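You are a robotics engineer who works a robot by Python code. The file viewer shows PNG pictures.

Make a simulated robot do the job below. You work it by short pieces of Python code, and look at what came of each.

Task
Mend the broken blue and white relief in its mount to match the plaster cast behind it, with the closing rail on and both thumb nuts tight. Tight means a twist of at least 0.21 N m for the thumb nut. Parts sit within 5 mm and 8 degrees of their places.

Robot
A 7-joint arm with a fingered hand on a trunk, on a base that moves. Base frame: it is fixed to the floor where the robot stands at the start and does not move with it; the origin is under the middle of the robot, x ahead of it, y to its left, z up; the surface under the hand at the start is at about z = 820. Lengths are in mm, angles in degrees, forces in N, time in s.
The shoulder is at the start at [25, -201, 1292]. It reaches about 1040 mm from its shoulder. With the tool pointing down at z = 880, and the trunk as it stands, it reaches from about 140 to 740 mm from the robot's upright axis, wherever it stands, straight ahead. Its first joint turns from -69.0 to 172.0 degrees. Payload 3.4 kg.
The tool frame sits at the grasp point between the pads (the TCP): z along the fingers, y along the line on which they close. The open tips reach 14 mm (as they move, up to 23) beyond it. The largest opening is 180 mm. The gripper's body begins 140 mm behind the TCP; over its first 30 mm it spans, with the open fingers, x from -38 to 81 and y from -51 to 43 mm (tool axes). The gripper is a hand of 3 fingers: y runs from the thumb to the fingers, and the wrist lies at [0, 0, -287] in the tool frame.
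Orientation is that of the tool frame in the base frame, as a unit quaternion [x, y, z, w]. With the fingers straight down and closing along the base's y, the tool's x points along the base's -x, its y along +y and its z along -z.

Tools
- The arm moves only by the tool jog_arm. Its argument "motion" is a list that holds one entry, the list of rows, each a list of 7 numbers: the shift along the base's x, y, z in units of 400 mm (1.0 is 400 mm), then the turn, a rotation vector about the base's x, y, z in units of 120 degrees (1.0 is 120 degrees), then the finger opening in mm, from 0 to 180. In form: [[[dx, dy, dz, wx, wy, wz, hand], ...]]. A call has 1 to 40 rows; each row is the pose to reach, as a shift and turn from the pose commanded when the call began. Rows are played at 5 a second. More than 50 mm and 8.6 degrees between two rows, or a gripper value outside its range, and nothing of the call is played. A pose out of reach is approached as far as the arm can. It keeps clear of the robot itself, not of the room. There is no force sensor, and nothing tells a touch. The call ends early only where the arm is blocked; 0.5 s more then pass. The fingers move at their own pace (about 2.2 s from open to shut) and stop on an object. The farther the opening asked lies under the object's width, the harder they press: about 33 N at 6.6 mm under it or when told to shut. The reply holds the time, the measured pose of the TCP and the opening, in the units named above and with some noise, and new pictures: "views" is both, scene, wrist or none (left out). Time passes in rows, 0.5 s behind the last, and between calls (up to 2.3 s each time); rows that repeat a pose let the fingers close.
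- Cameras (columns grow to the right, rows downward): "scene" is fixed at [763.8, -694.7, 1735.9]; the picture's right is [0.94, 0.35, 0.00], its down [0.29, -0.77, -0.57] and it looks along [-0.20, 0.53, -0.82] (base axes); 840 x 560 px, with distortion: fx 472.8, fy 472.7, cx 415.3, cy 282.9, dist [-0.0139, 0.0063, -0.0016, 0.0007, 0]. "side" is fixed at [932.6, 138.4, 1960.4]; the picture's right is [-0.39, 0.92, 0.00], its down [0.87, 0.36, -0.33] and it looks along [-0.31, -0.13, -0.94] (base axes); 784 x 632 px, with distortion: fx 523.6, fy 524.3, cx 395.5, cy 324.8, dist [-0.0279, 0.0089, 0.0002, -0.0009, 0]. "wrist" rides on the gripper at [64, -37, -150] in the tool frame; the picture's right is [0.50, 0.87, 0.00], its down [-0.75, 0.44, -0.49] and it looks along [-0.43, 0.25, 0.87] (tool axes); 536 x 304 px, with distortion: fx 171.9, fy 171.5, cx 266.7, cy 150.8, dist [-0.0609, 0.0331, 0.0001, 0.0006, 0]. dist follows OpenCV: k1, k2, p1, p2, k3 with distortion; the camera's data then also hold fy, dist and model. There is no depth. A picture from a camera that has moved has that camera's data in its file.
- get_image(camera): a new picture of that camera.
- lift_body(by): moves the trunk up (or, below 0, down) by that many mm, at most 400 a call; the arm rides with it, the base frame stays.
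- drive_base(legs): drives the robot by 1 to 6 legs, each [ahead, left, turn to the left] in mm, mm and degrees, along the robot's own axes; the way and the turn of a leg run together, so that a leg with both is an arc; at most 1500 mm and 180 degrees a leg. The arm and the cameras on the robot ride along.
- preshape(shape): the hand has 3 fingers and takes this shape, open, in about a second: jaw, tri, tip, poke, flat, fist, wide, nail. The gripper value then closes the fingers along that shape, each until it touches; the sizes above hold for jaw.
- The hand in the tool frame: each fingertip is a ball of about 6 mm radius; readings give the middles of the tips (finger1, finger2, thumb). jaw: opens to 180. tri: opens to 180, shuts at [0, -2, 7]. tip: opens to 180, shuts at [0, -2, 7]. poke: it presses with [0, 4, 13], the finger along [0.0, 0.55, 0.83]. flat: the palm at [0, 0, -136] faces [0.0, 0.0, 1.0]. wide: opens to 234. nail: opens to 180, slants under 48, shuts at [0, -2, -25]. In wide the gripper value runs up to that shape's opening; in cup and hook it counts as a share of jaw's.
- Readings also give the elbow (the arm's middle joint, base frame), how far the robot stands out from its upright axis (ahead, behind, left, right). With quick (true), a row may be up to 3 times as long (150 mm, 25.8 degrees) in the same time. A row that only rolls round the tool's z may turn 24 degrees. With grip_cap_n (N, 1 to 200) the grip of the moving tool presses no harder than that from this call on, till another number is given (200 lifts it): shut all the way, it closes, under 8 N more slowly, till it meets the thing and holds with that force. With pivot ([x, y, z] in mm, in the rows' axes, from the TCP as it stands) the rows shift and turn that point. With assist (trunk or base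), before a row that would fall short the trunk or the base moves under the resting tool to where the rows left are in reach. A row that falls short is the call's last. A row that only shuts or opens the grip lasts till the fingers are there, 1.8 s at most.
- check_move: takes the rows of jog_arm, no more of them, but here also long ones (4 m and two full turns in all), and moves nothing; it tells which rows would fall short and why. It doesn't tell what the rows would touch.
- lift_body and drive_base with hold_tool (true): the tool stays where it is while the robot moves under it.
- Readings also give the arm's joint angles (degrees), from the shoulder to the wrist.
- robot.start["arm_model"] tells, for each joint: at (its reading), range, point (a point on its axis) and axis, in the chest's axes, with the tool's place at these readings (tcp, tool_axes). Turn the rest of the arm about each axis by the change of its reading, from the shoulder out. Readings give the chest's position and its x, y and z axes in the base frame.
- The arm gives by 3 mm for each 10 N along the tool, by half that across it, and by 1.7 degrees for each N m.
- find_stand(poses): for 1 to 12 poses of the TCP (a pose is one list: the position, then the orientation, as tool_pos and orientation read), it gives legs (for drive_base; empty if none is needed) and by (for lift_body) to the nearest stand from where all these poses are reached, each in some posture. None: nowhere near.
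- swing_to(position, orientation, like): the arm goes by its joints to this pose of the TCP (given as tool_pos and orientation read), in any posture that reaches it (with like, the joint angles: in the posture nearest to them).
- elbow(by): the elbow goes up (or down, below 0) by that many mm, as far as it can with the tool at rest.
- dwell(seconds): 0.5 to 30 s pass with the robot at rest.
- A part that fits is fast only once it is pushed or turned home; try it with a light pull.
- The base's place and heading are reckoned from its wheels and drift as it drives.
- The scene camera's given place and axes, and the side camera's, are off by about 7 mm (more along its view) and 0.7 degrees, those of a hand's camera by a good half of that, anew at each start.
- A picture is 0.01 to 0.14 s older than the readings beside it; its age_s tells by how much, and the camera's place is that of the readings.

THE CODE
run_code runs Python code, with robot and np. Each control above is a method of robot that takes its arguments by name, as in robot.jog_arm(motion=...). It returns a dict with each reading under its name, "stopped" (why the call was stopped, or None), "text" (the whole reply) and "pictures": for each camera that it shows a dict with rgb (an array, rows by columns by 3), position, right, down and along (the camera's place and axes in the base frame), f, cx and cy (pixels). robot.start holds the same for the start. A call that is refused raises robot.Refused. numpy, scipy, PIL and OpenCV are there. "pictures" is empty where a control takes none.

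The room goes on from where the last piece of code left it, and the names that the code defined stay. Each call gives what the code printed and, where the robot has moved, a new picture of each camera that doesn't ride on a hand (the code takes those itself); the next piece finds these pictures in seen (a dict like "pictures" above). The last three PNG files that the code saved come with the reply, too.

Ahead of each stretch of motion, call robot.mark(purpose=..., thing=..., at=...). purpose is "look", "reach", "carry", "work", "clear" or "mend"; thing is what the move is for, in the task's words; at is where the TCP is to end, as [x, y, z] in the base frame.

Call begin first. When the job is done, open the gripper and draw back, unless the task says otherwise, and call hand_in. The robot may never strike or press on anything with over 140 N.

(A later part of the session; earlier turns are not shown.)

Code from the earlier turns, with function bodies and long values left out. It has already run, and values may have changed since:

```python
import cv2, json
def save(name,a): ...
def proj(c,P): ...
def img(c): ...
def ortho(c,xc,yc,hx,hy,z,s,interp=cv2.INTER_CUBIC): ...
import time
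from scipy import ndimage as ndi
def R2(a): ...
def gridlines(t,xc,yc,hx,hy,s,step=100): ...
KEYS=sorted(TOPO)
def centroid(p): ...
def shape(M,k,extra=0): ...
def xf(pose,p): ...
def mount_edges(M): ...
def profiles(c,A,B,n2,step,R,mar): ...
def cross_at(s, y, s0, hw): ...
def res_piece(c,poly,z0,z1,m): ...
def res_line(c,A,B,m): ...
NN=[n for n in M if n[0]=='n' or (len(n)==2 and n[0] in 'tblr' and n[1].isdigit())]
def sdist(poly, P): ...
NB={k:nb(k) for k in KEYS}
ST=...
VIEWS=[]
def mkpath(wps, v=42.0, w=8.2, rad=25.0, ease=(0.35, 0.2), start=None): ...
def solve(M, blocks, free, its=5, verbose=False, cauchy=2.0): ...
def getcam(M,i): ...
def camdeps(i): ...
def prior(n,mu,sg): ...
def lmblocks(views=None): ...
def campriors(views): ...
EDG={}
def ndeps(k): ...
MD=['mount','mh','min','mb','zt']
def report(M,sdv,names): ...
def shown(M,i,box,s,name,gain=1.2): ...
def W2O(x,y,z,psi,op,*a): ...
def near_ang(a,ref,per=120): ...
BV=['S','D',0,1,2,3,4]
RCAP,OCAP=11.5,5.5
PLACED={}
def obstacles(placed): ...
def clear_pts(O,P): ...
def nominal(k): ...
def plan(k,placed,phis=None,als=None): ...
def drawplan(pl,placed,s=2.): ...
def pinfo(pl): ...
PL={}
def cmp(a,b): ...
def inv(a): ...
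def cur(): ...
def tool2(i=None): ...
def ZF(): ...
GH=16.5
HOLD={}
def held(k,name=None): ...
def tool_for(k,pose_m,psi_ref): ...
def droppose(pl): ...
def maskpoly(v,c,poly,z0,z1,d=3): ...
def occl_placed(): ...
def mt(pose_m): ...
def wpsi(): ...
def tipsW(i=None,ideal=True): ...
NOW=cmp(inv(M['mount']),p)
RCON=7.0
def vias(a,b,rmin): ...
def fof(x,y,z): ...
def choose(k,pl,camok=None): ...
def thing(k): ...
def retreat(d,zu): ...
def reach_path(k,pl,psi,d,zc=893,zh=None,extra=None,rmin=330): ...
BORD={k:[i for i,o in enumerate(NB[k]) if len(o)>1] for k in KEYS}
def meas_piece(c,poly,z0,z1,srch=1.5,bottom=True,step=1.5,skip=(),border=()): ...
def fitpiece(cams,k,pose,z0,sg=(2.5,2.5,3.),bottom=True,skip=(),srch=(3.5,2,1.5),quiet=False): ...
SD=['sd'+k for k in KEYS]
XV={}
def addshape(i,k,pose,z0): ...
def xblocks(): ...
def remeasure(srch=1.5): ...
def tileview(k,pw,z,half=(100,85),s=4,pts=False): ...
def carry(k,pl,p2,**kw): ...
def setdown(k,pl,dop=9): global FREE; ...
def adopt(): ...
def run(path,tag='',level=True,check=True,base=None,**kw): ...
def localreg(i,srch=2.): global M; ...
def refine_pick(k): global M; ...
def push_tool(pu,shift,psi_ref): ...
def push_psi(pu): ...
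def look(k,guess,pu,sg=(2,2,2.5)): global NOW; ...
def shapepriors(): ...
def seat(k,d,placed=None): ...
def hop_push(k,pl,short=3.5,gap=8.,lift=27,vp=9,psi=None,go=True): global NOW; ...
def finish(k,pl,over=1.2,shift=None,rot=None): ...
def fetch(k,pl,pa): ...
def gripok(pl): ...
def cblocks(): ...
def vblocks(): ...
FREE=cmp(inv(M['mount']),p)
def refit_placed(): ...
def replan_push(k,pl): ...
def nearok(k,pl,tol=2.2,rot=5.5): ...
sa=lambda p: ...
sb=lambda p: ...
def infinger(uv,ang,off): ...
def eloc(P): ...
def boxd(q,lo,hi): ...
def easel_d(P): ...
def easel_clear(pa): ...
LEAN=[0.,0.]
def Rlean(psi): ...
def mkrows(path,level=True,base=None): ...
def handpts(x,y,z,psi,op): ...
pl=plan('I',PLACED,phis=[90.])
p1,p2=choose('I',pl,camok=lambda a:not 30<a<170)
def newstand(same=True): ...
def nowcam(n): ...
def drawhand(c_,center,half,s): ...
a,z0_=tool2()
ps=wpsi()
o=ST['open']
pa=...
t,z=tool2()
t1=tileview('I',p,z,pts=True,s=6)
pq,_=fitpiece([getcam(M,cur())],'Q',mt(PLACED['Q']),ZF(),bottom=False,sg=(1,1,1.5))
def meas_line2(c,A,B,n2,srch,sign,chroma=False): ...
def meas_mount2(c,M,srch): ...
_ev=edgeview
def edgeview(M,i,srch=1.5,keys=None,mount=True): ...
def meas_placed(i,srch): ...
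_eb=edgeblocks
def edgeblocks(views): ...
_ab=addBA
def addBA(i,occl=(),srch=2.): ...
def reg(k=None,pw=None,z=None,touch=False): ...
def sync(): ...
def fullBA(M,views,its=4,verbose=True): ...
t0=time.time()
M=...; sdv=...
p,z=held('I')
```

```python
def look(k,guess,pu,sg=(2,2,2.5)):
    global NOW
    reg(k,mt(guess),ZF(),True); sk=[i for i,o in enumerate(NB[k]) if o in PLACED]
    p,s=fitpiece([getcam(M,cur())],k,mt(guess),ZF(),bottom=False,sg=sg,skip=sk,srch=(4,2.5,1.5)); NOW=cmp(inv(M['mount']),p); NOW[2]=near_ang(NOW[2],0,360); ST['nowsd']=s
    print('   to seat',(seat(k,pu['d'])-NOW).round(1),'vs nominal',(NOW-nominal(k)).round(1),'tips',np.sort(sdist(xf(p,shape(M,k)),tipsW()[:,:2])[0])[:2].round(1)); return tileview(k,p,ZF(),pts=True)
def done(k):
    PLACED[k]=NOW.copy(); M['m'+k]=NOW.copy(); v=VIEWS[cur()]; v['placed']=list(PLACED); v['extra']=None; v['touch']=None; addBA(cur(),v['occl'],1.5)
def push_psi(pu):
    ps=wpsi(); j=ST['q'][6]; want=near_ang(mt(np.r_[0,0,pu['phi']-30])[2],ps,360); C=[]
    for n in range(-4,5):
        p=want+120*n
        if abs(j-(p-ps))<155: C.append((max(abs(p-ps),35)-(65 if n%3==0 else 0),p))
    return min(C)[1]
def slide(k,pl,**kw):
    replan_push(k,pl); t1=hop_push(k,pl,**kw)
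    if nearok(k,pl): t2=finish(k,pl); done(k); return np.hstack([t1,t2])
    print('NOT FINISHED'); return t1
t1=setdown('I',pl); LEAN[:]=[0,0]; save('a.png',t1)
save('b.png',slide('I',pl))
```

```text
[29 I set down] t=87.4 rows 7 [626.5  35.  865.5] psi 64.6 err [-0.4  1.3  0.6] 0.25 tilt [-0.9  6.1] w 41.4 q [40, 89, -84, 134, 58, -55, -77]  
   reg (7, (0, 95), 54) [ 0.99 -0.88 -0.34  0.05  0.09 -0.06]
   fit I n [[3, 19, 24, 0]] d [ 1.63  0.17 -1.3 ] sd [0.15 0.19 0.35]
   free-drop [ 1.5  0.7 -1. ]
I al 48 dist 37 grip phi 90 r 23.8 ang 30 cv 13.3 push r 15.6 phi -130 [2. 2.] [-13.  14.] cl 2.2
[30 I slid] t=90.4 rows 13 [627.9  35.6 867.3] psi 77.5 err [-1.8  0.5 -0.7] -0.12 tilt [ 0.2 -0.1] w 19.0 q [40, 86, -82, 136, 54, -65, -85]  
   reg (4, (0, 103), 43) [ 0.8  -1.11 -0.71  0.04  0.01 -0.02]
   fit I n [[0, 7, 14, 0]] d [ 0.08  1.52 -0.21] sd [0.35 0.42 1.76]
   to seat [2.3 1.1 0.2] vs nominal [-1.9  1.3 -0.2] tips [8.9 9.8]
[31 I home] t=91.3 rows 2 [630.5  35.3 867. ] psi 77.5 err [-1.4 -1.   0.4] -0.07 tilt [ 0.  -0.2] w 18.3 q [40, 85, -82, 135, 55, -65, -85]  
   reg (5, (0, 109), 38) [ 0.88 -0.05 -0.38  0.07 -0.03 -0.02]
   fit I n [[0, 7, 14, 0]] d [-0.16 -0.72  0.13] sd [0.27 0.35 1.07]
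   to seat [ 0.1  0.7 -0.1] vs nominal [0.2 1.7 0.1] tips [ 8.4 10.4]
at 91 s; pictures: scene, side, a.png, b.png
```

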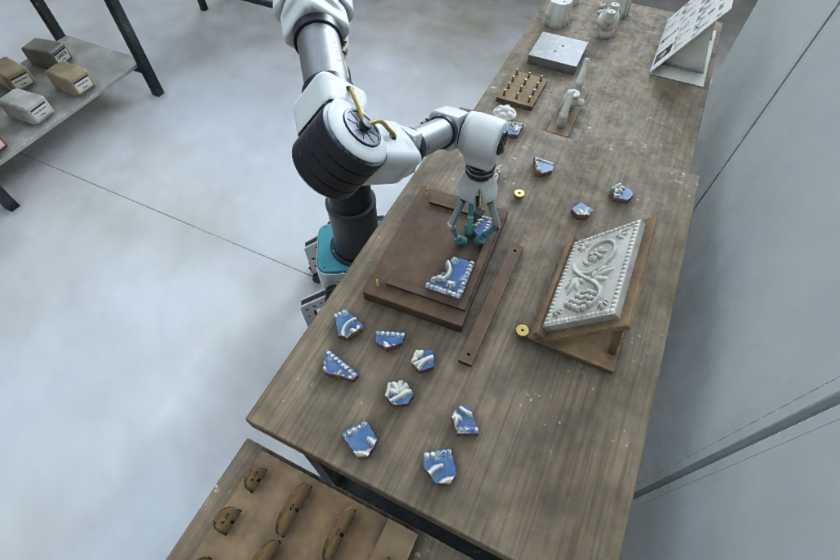

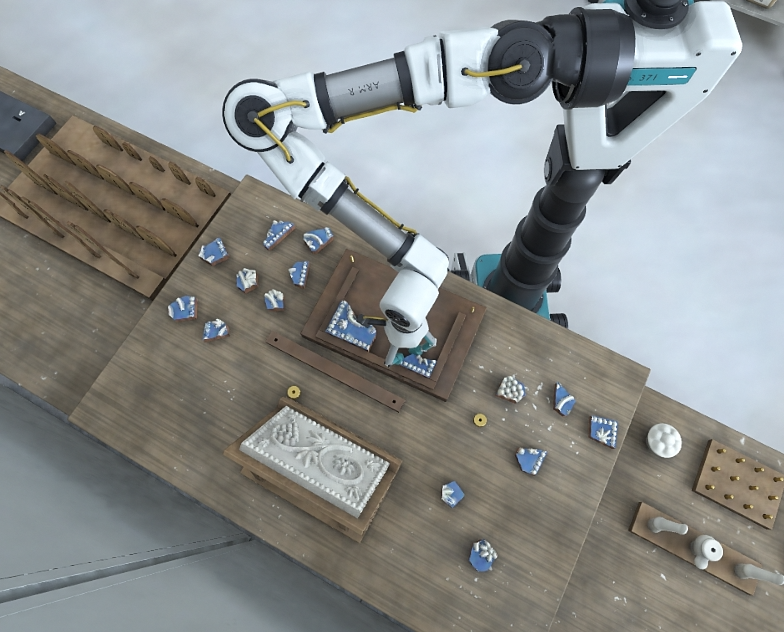

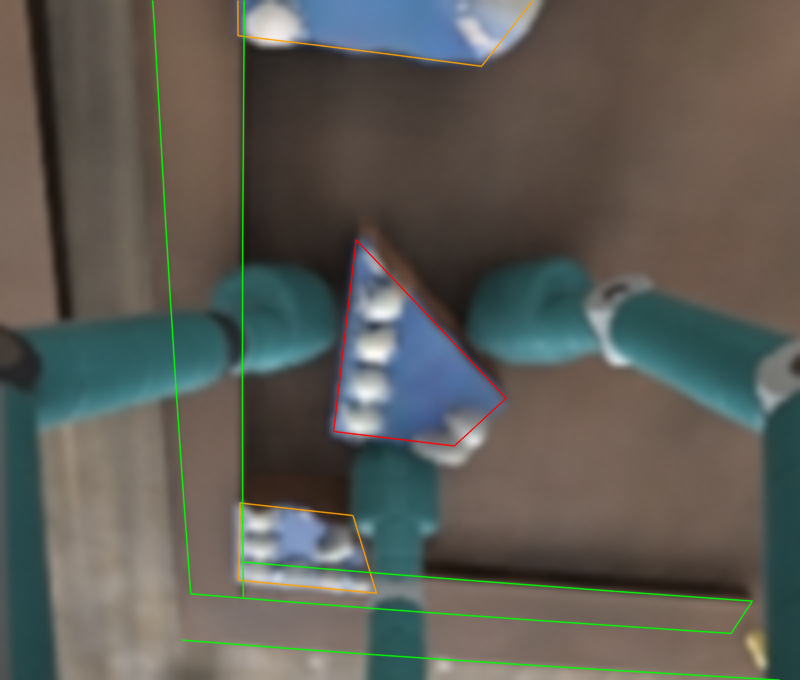

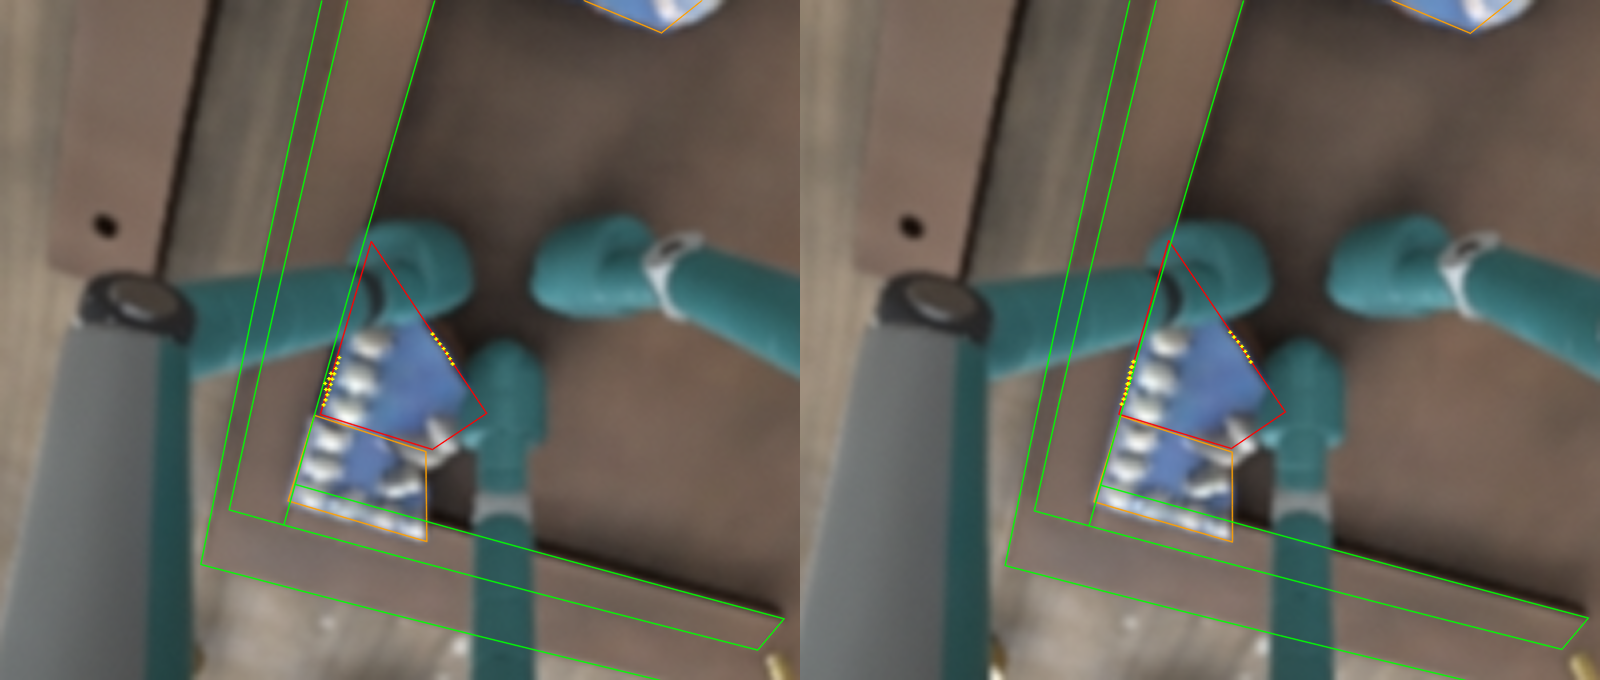

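```python
OCON=4.
def plan_push(k,placed,al,dist,goal=None):
    goal=nominal(k) if goal is None else goal; O=obstacles(placed); P=xf(goal,shape(M,k)); c=centroid(P); d=R2(al)@[1,0]; l=R2(al)@[0,1]
    ls=np.arange(-36,36.1,1.5); Q=c+ls[:,None]*l-d*90
    for _ in range(40): D,n,e,cv_=sdist(P,Q); Q=Q+d*np.clip(D-RCON,-5,8)[:,None]
    D,n,e,cv_=sdist(P,Q); ang=np.degrees(np.arctan2(-(n@l),-(n@d)))
    ok=(np.abs(D-RCON)<.05)&(np.abs(ang)<52)&(cv_>2.5); lc=(Q-n*RCON-c)@l; C=[]
    for i in np.nonzero(ok&(lc<-3))[0]:
        for j in np.nonzero(ok&(lc>3))[0]:
            u=Q[j]-Q[i]; s=np.linalg.norm(u)
            if s<22 or s>60: continue
            b=np.array([-u[1],u[0]])/s; b=b if b@d<0 else -b; T=np.array([Q[i],Q[j],(Q[i]+Q[j])/2+b*s*.866]); cen=T.mean(0); r=s/np.sqrt(3); C.append((i,j,s,b,cen,r-OCON,cen+(T-cen)*(r-OCON+OCAP)/r))
    if not C: return None
    ss=np.linspace(-1.5,dist+7,6); cl=clear_pts(O,(np.array([x[6] for x in C])[:,None]-ss[None,:,None,None]*d).reshape(-1,2)).reshape(len(C),-1).min(1)-RCAP; best=None
    for (i,j,s,b,cen,r,caps),c_ in zip(C,cl):
        if c_<0: continue
        m=min(-lc[i],lc[j]); span=max(0,-ang[i]-8)+max(0,ang[j]-8)
        sc_=min(m,14)*1.5-.06*max(0,max(abs(ang[i]),abs(ang[j]))-20)**1.4-span*.2+min(c_,3)*1.5+min(cv_[i],cv_[j],5)*.8-.08*s
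        if best is None or sc_>best['score']: best=dict(score=sc_,cen=cen,r=r,phi=np.degrees(np.arctan2(b[1],b[0])),caps=caps,ang=(ang[i],ang[j]),lc=(lc[i],lc[j]),cl=c_,d=d,al=al,edges=(e[i],e[j]))
    return best
Sc,Dc=getcam(M,'S'),getcam(M,'D')
save('a.png',np.hstack([gridlines(ortho(c_,600,-600,250,150,820,2.2),600,-600,250,150,2.2,50) for c_ in(Dc,Sc)]))
pl=plan('A',PLACED); PL['A']=pl; pinfo(pl); p1,p2=choose('A',pl,camok=lambda a:not 235<a<305)
pa=reach_path('A',pl,p1,PL['I']['pu']['d']); print(len(pa),robot.check_move(motion=[mkrows(pa)])['text']); save('b.png',drawplan(pl,PLACED))
```

```text
Traceback (most recent call last):
  File "code61", line 23, in <module>
    save('a.png',np.hstack([gridlines(ortho(c_,600,-600,250,150,820,2.2),600,-600,250,150,2.2,50) for c_ in(Dc,Sc)]))
                            ~~~~~~~~~^^^^^^^^^^^^^^^^^^^^^^^^^^^^^^^^^^^^^^^^^^^^^^^^^^^^^^^^^^^^
  File "code16", line 5, in gridlines
    r=int((xc+hx-x)*s); t[r,::4]=(255,0,0); cv2.putText(t,str(int(x)),(2,r-2),0,.45,(255,0,0),1)
                        ~^^^^^^^
IndexError: index 1100 is out of bounds for axis 0 with size 1100
at 91 s; pictures: none, as the robot has not moved
```

```python
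save('a.png',np.hstack([gridlines(ortho(c_,605,-600,250,150,820,2.2),605,-600,250,150,2.2,50) for c_ in(Dc,Sc)]))
pl=plan('A',PLACED); PL['A']=pl; pinfo(pl); p1,p2=choose('A',pl,camok=lambda a:not 235<a<305)
pa=reach_path('A',pl,p1,PL['I']['pu']['d']); print(len(pa),robot.check_move(motion=[mkrows(pa)])['text']); save('b.png',drawplan(pl,PLACED))
```

```text
A al -39 dist 34 grip phi 94 r 34.7 ang 26 cv 5.9 push r 18.1 phi 121 [ 12. -43.] [-15.  15.] cl 13.3
   psi options [(np.float64(58.4), np.float64(-155.3), np.float64(62.7), 37, -73)] ik 0.0 0.0
33 every row is in reach
fingertips at the last pose, as now bent (base frame): [[591.0, -483.0, 871.0], [568.0, -495.0, 871.0], [569.0, -467.0, 871.0]]
at 91 s; pictures: scene, side, a.png, b.png
```

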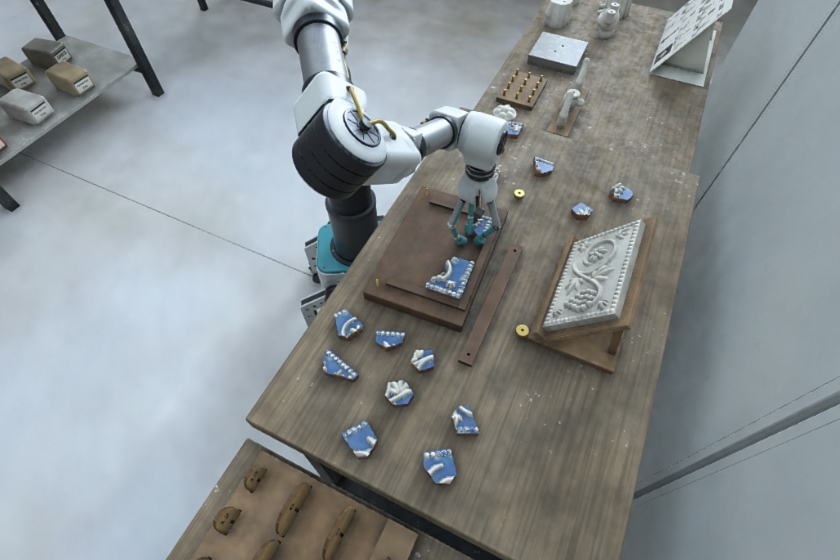

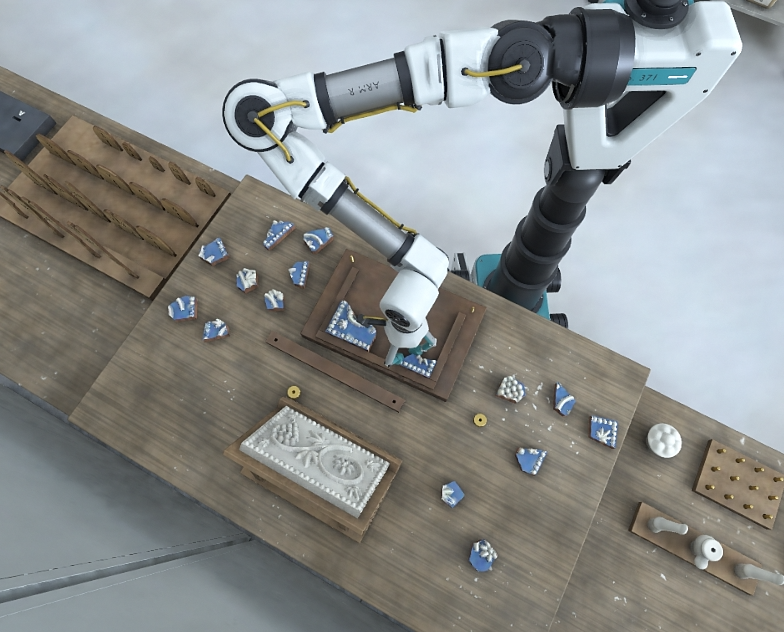

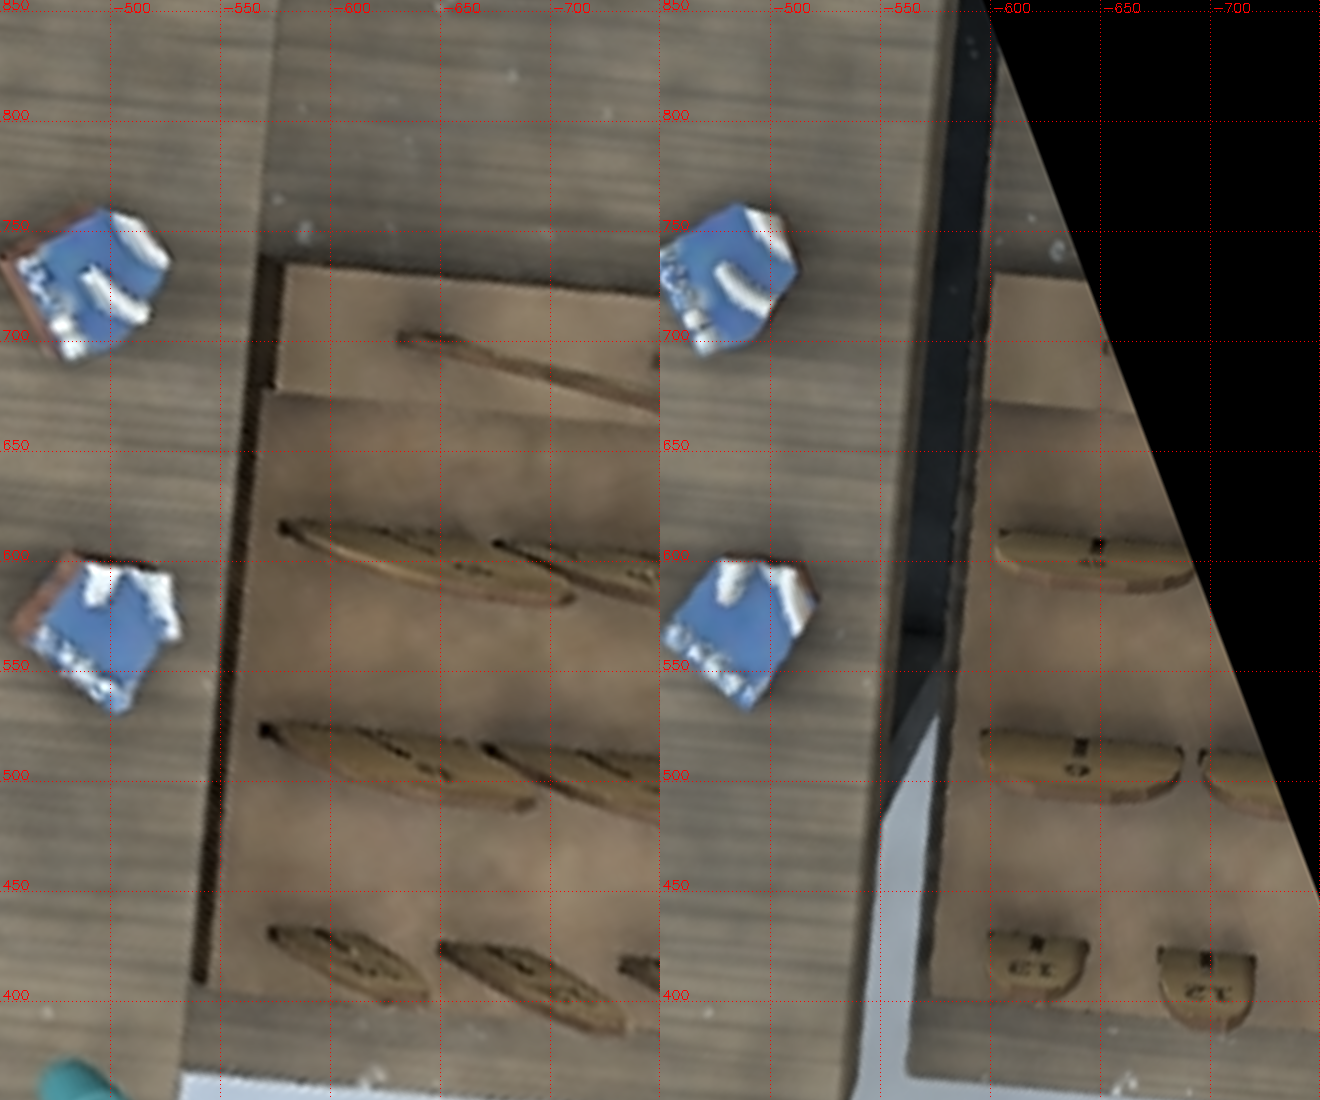

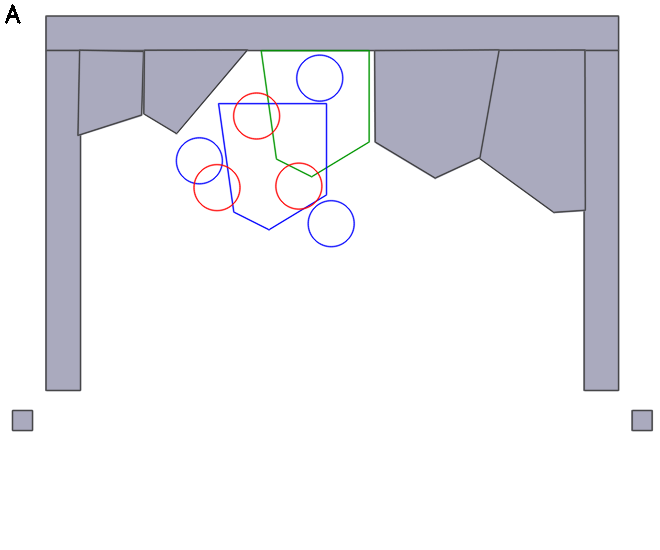

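```python
def choose(k,pl,camok=None,lim=152):
    g=pl['g']; c=xf(M['p'+k],g['c']); dp=mt(droppose(pl)); cp=xf(dp,g['c']); f1,e1=fof(*c,840); f2,e2=fof(*cp,880); ps=wpsi(); here=tool2()[0][:2]; out=[]
    for n in range(-3,4):
        p1=near_ang(g['phi']+M['p'+k][2]-30,ps)+120*n
        for m in(-1,0,1):
            p2=near_ang(p1+dp[2]-M['p'+k][2],p1,360)+360*m
            if camok and not camok((p1+210)%360): continue
            ja,jb=f1-p1,f2-p2
            if max(abs(ja),abs(jb))>lim: continue
            cost=max(np.linalg.norm(c-here)/42,abs(p1-ps)/8.2)+max(np.linalg.norm(c-cp)/42,abs(p2-p1)/8.2)+.01*abs(p1-ps)+.015*abs(jb)
            out.append((float(round(cost,1)),float(round(p1,1)),float(round(p2,1)),round(ja),round(jb)))
    out.sort(); print('   psi options',out[:3],'ik',round(e1,1),round(e2,1)); return out[0][1],out[0][2]
def check_cycle(k,pl,p1,p2,pa):
    g=pl['g']; c=xf(M['p'+k],g['c']); cp=xf(mt(droppose(pl)),g['c']); W=list(pa[2::4])+[pa[-1],W2O(*c,836,p1,40),W2O(*c,895,p1,40)]
    vs=[(c+(cp-c)*f,f) for f in(.25,.5,.75)] if not vias(c,cp,300) else vias(c,cp,300)
    W+=[W2O(*q,904,p1+(p2-p1)*f,40) for q,f in vs]+[W2O(*cp,897,p2,40),W2O(*cp,865,p2,40)]
    pu=pl['pu']; ts=push_tool(pu,-pu['d']*(pl['dist']+8),p2); te=push_tool(pu,pu['d'],p2); W+=[W2O(*cp,892,p2,40),W2O(*ts[:2],892,ts[2],20),W2O(*ts[:2],868,ts[2],20),W2O(*te[:2],868,ts[2],20)]
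    t=robot.check_move(motion=[mkrows(np.array(W),level=False)])['text']; print('   cycle of',len(W),':',t.split('\n')[0]); return 'every row' in t
pl=plan('A',PLACED,phis=[99.]); PL['A']=pl; pinfo(pl); p1,p2=choose('A',pl,lim=168)
pa=reach_path('A',pl,p1,PL['I']['pu']['d']); print(len(pa)); check_cycle('A',pl,p1,p2,pa)
```

```text
A al -39 dist 34 grip phi 99 r 34.3 ang 21 cv 3.7 push r 18.1 phi 121 [ 12. -43.] [-15.  15.] cl 13.3
   psi options [(34.1, -30.8, -172.8, -88, 163), (57.9, -150.8, 67.2, 32, -77), (73.2, -270.8, -52.8, 152, 43)] ik 0.0 0.0
18
   cycle of 16 : every row is in reach
at 91 s; pictures: scene, side
```

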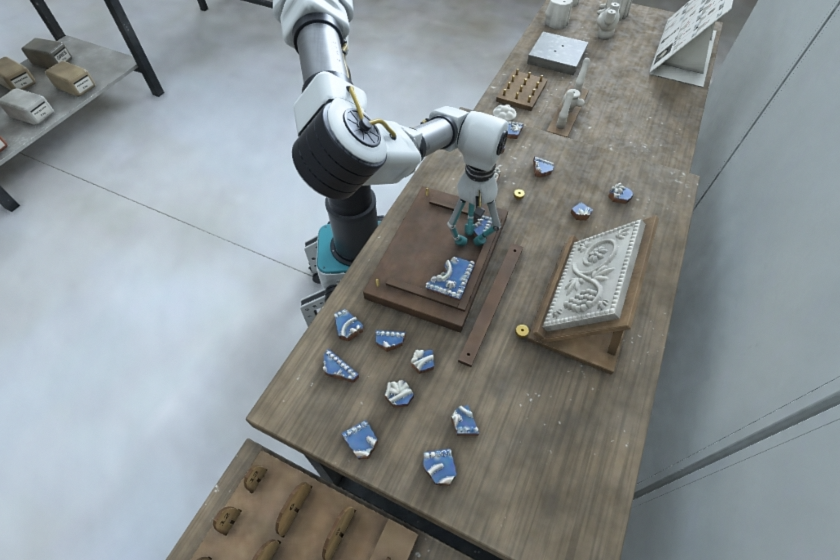

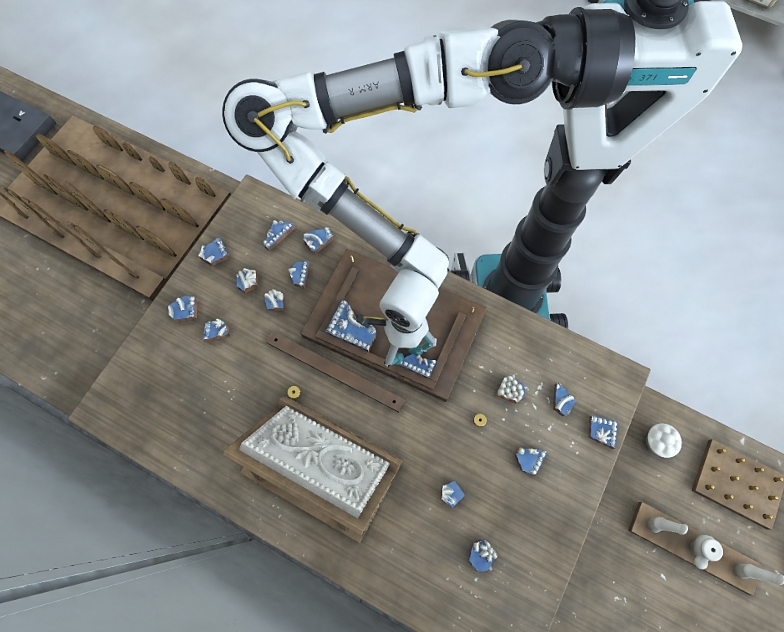

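```python
def reach_path(k,pl,psi,d,zc=895,zh=None,extra=None,rmin=330):
    g=pl['g']; c=xf(M['p'+k],g['c']); op=2*(g['r']-6)+13; W=retreat(d,zc) if d is not None else []; a=tool2()[0]; ps=wpsi(); zh=M['zt'][0]+GH+42 if zh is None else zh
    V=vias(a,c,rmin) if extra is None else extra
    for q,t in V: W.append(W2O(q[0],q[1],zc+3 if len(q)<3 else q[2],ps+(psi-ps)*t,op))
    if extra is None:
        q0,t0=(V[-1] if V else (a[:2],0)); L=np.linalg.norm(c-q0); f=max(.5,1-110/L); W.append(W2O(*(q0+(c-q0)*f),zc+2,ps+(psi-ps)*(t0+(1-t0)*f),op))
    W.append(W2O(*c,zh,psi,op)); return mkpath(W,rad=16)
pl=plan('A',PLACED,phis=[98.]); PL['A']=pl; pinfo(pl); p1,p2=choose('A',pl,lim=168)
pa=reach_path('A',pl,p1,PL['I']['pu']['d']); print(pa[:,2].round()); assert check_cycle('A',pl,p1,p2,pa)
t=fetch('A',pl,pa); save('a.png',t)
if gripok(pl):
    t1=carry('A',pl,p2); t2=setdown('A',pl); save('b.png',np.hstack([t1,t2]))
```

```text
A al -39 dist 34 grip phi 98 r 34.4 ang 22 cv 4.2 push r 18.1 phi 121 [ 12. -43.] [-15.  15.] cl 13.3
   psi options [(34.2, -31.8, -173.8, -87, 164), (58.0, -151.8, 66.2, 33, -76), (73.4, -271.8, -53.8, 153, 44)] ik 0.0 0.0
[867. 879. 895. 895. 895. 896. 896. 896. 896. 896. 897. 897. 897. 894. 887. 883. 880. 878.]
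   cycle of 16 : every row is in reach
[32 over A] t=95.5 rows 18 [ 575.  -482.5  878.2] psi -32.1 err [-0.   0.  -0.2] -0.09 tilt [-0.1  0. ] w 69.0 q [54, 110, -108, 82, 118, -42, -77]  
   pick view (1, (200, 0), 0) v [ 0.67 -1.03  0.12 -0.13  0.19  0.05] shard moved [ 0.38 -0.24  0.19] sd [0.14 0.12 0.31]
[33 A gripped] t=98.8 rows 8 [ 575.8 -480.1  836.7] psi -31.7 err [0.4 2.7 0.3] 0.21 tilt [-0.1  0.1] w 52.8 q [56, 105, -115, 77, 122, -38, -80]  
   fit A n [[5, 0, 0, 18, 28]] d [ 0.88  2.23 -0.48] sd [0.14 0.18 0.44]
   r pred 34.4, tips [31.7 32.1 31.6] dz 16.6
[34 A over mount] t=104.1 rows 22 [614.9  12.2 897.8] psi -173.2 err [1.3 2.  0.8] 0.1 tilt [-0.3 -0. ] w 52.3 q [42, 92, -83, 140, 57, -64, 164]  
   reg (8, (0, 136), 80) [-0.24  0.37 -0.58 -0.1   0.11 -0.01]
   fit A n [[8, 0, 0, 18, 25]] d [ 0.18 -0.48 -0.4 ] sd [0.17 0.13 0.44]
[35 A set down] t=106.6 rows 7 [612.8   9.3 864.4] psi -173.2 err [-0.7 -1.4 -0.3] -0.29 tilt [0.1 0.1] w 61.8 q [39, 90, -86, 137, 52, -60, 165]  
   reg (7, (0, 139), 112) [-0.32  0.39 -0.37 -0.04  0.2   0.03]
   fit A n [[17, 0, 0, 17, 32]] d [-0.53 -0.46 -0.31] sd [0.13 0.1  0.35]
   free-drop [-0.8 -1.1 -0.6]
at 107 s; pictures: scene, side, a.png, b.png
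```

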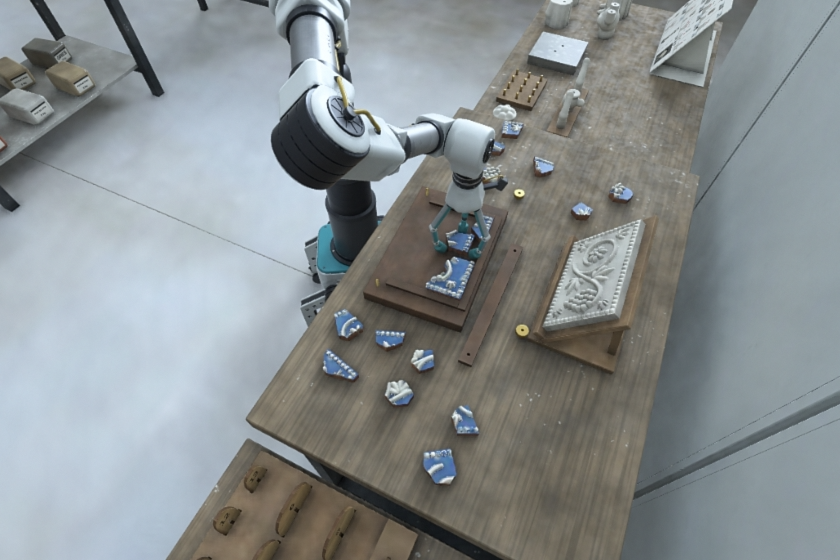

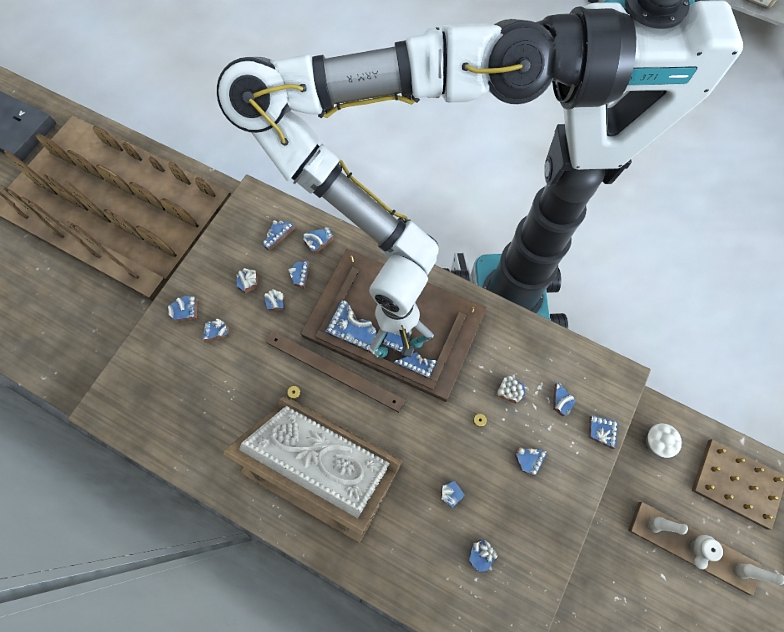

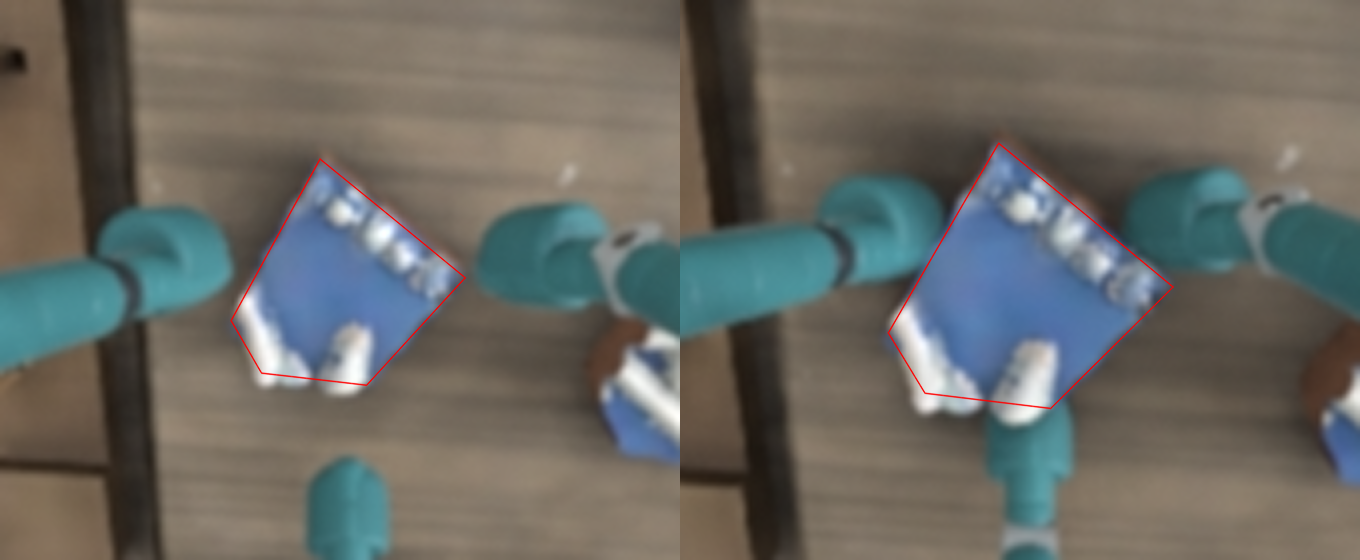

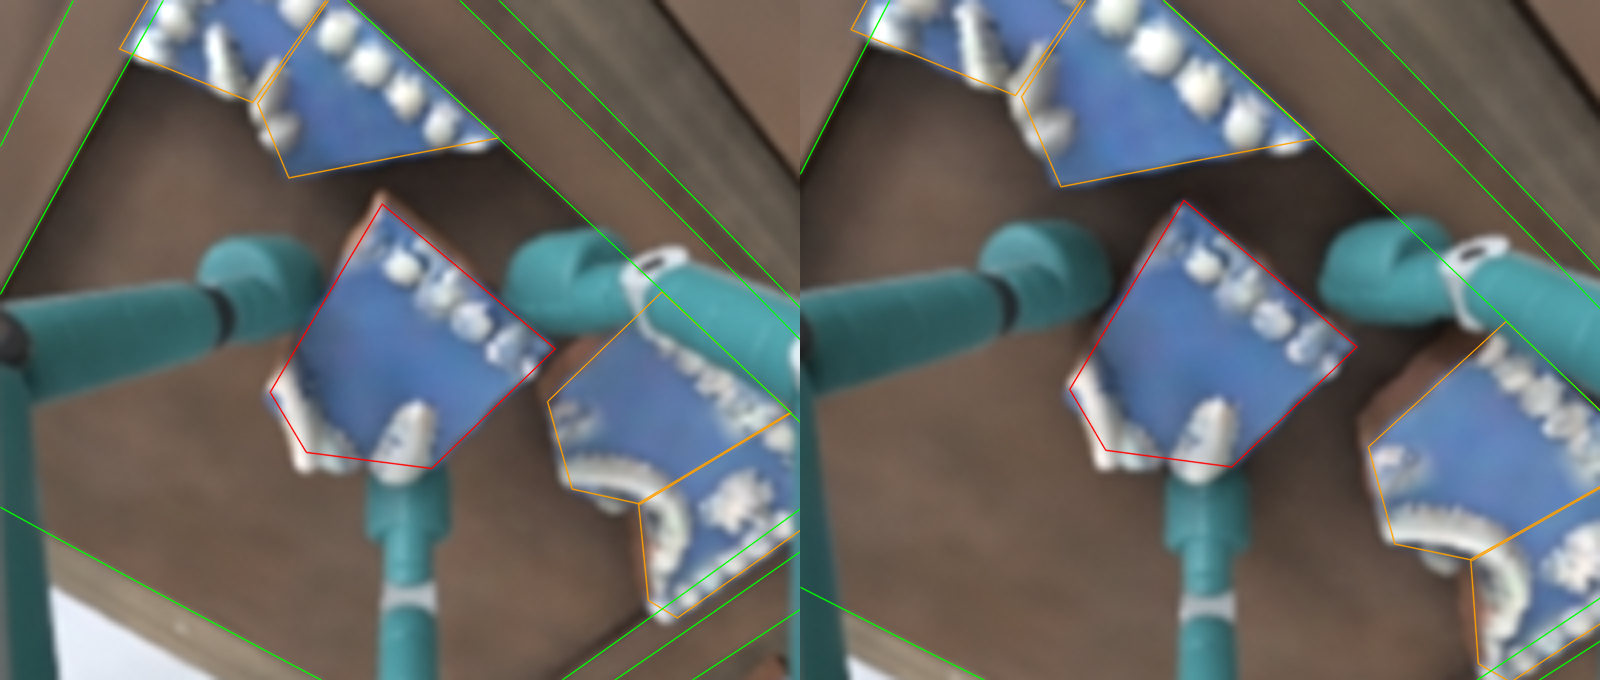

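```python
addshape(cur(),'A',mt(FREE),ZF()); BV.append(34); save('a.png',slide('A',pl))
if 'A' in PLACED:
    pl=plan('M',PLACED); PL['M']=pl; pinfo(pl); p1,p2=choose('M',pl,lim=160); pa=reach_path('M',pl,p1,PL['A']['pu']['d']); check_cycle('M',pl,p1,p2,pa); save('b.png',drawplan(pl,PLACED))
```

```text
A al -40 dist 36 grip phi 98 r 34.4 ang 22 cv 4.2 push r 18.1 phi 120 [ 13. -42.] [-15.  15.] cl 12.9
[36 A slid] t=110.0 rows 14 [608.2  22.1 868.9] psi -152.2 err [-0.4  0.3  0.9] -0.26 tilt [0.  0.3] w 24.8 q [38, 89, -84, 138, 52, -62, 146]  
   reg (2, (0, 125), 97) [ 0.28 -0.13 -1.35 -0.01  0.08  0.11]
   fit A n [[3, 0, 1, 0, 0]] d [ 2.21 -1.79  0.94] sd [0.71 0.74 2.41]
   to seat [ 0.4 -0.5 -0.9] vs nominal [-0.  -2.4  0.9] tips [ 9.8 10.1]
[37 A home] t=110.9 rows 2 [610.4  21.9 868.4] psi -152.6 err [-0.   0.9  0.9] 0.38 tilt [-0.   0.4] w 24.4 q [38, 89, -84, 138, 52, -62, 146]  
   reg (3, (0, 122), 96) [ 0.13 -0.83 -0.45 -0.07  0.13  0.06]
   fit A n [[3, 0, 1, 0, 2]] d [ 0.37  0.09 -0.5 ] sd [0.51 0.52 1.08]
   to seat [-0.4 -0.1  0.5] vs nominal [ 0.8 -2.8 -0.5] tips [8.7 9.3]
M al -6 dist 45 grip phi 60 r 27.3 ang 23 cv 11.5 push r 14.3 phi -167 [ 29. -24.] [-12.  12.] cl 3.7
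   psi options [(25.2, -95.5, 28.2, 112, -30), (40.7, 24.5, 148.2, -8, -150), (69.3, 144.5, -91.8, -128, 90)] ik 0.0 0.1
   cycle of 15 : would fall short: row 10 (row 10: joint 4 at its end (1 is at the shoulder); short by 80.0 mm and 27.0 degrees; another posture of the arm reaches the last pose; with assist the robot looks for a place from which the rows are in reach)
at 111 s; pictures: scene, side, a.png, b.png
```

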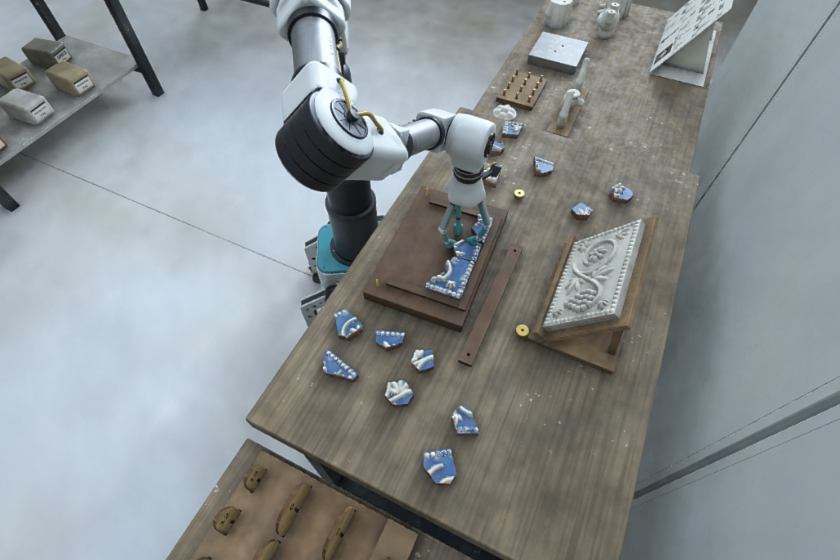

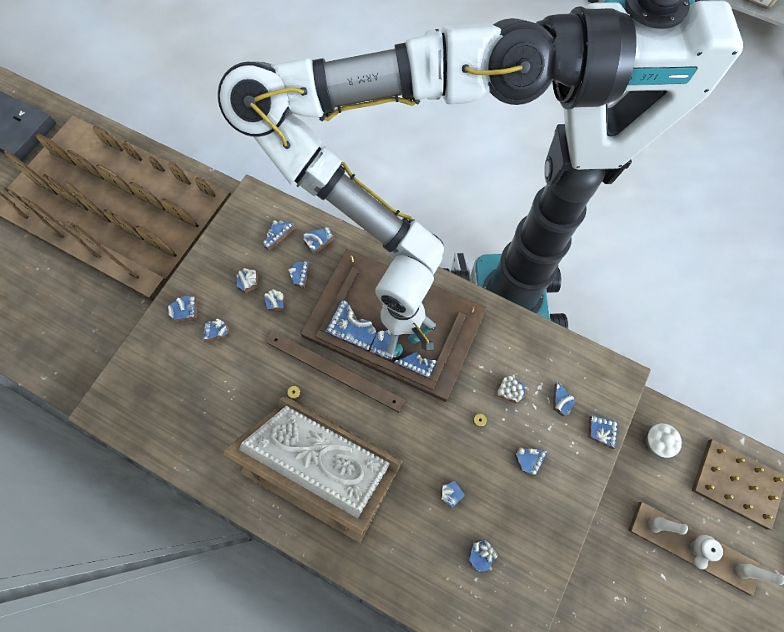

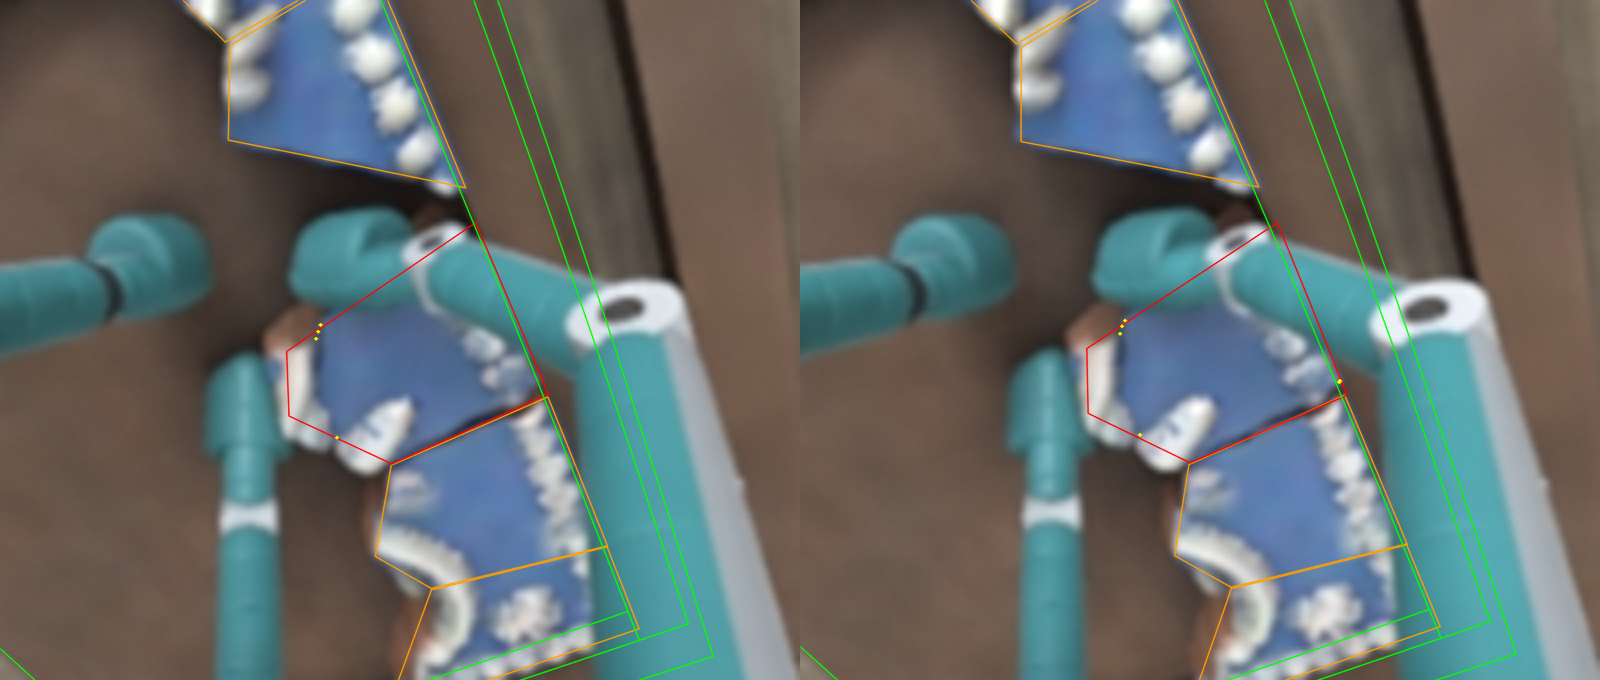

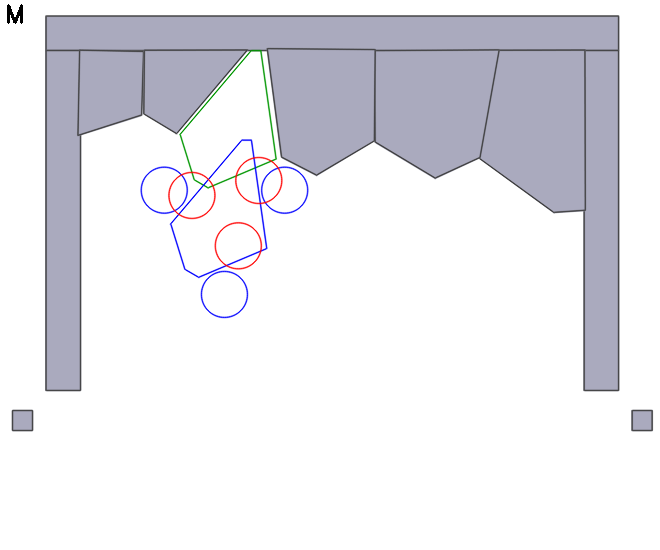

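```python
def mview(c_,X=(-100,20),Y=(-230,-40),s=5,polys=True,z=None,gain=1.15):
    # view of the mount in its own frame, at the level of the shard tops
    z=ZF()+M['th'][0] if z is None else z; Xs=X[1]-(np.arange(int((X[1]-X[0])*s))+.5)/s; Ys=Y[1]-(np.arange(int((Y[1]-Y[0])*s))+.5)/s
    G=np.stack(np.meshgrid(Xs,Ys,indexing='ij'),-1); P=np.concatenate([xf(M['mount'],G),np.full(G.shape[:2]+(1,),z)],-1); uv=proj(c_,P)
    t=np.clip(cv2.remap(img(c_),np.float32(uv[...,0]),np.float32(uv[...,1]),cv2.INTER_CUBIC)*gain,0,255).astype(np.uint8).copy()
    f=lambda p:np.int32(np.stack([(Y[1]-p[:,1])*s-.5,(X[1]-p[:,0])*s-.5],-1)*16)
    if polys:
        for k,p in PLACED.items(): cv2.polylines(t,[f(xf(p,shape(M,k)))],True,(255,120,0),1,cv2.LINE_AA,4)
        L,W,_=M['min']; cv2.polylines(t,[f(np.array([(-L,0),(0,0),(0,-W),(-L,-W)]))],False,(0,255,0),1,cv2.LINE_AA,4)
    return t
cs_=[getcam(M,cur()),nowcam('side'),nowcam('scene')]
save('a.png',np.vstack([np.hstack([mview(c_,(-80,15),(-190,-60),6,pp) for pp in(False,True)]) for c_ in cs_]))
```

```text
at 111 s; pictures: a.png
```

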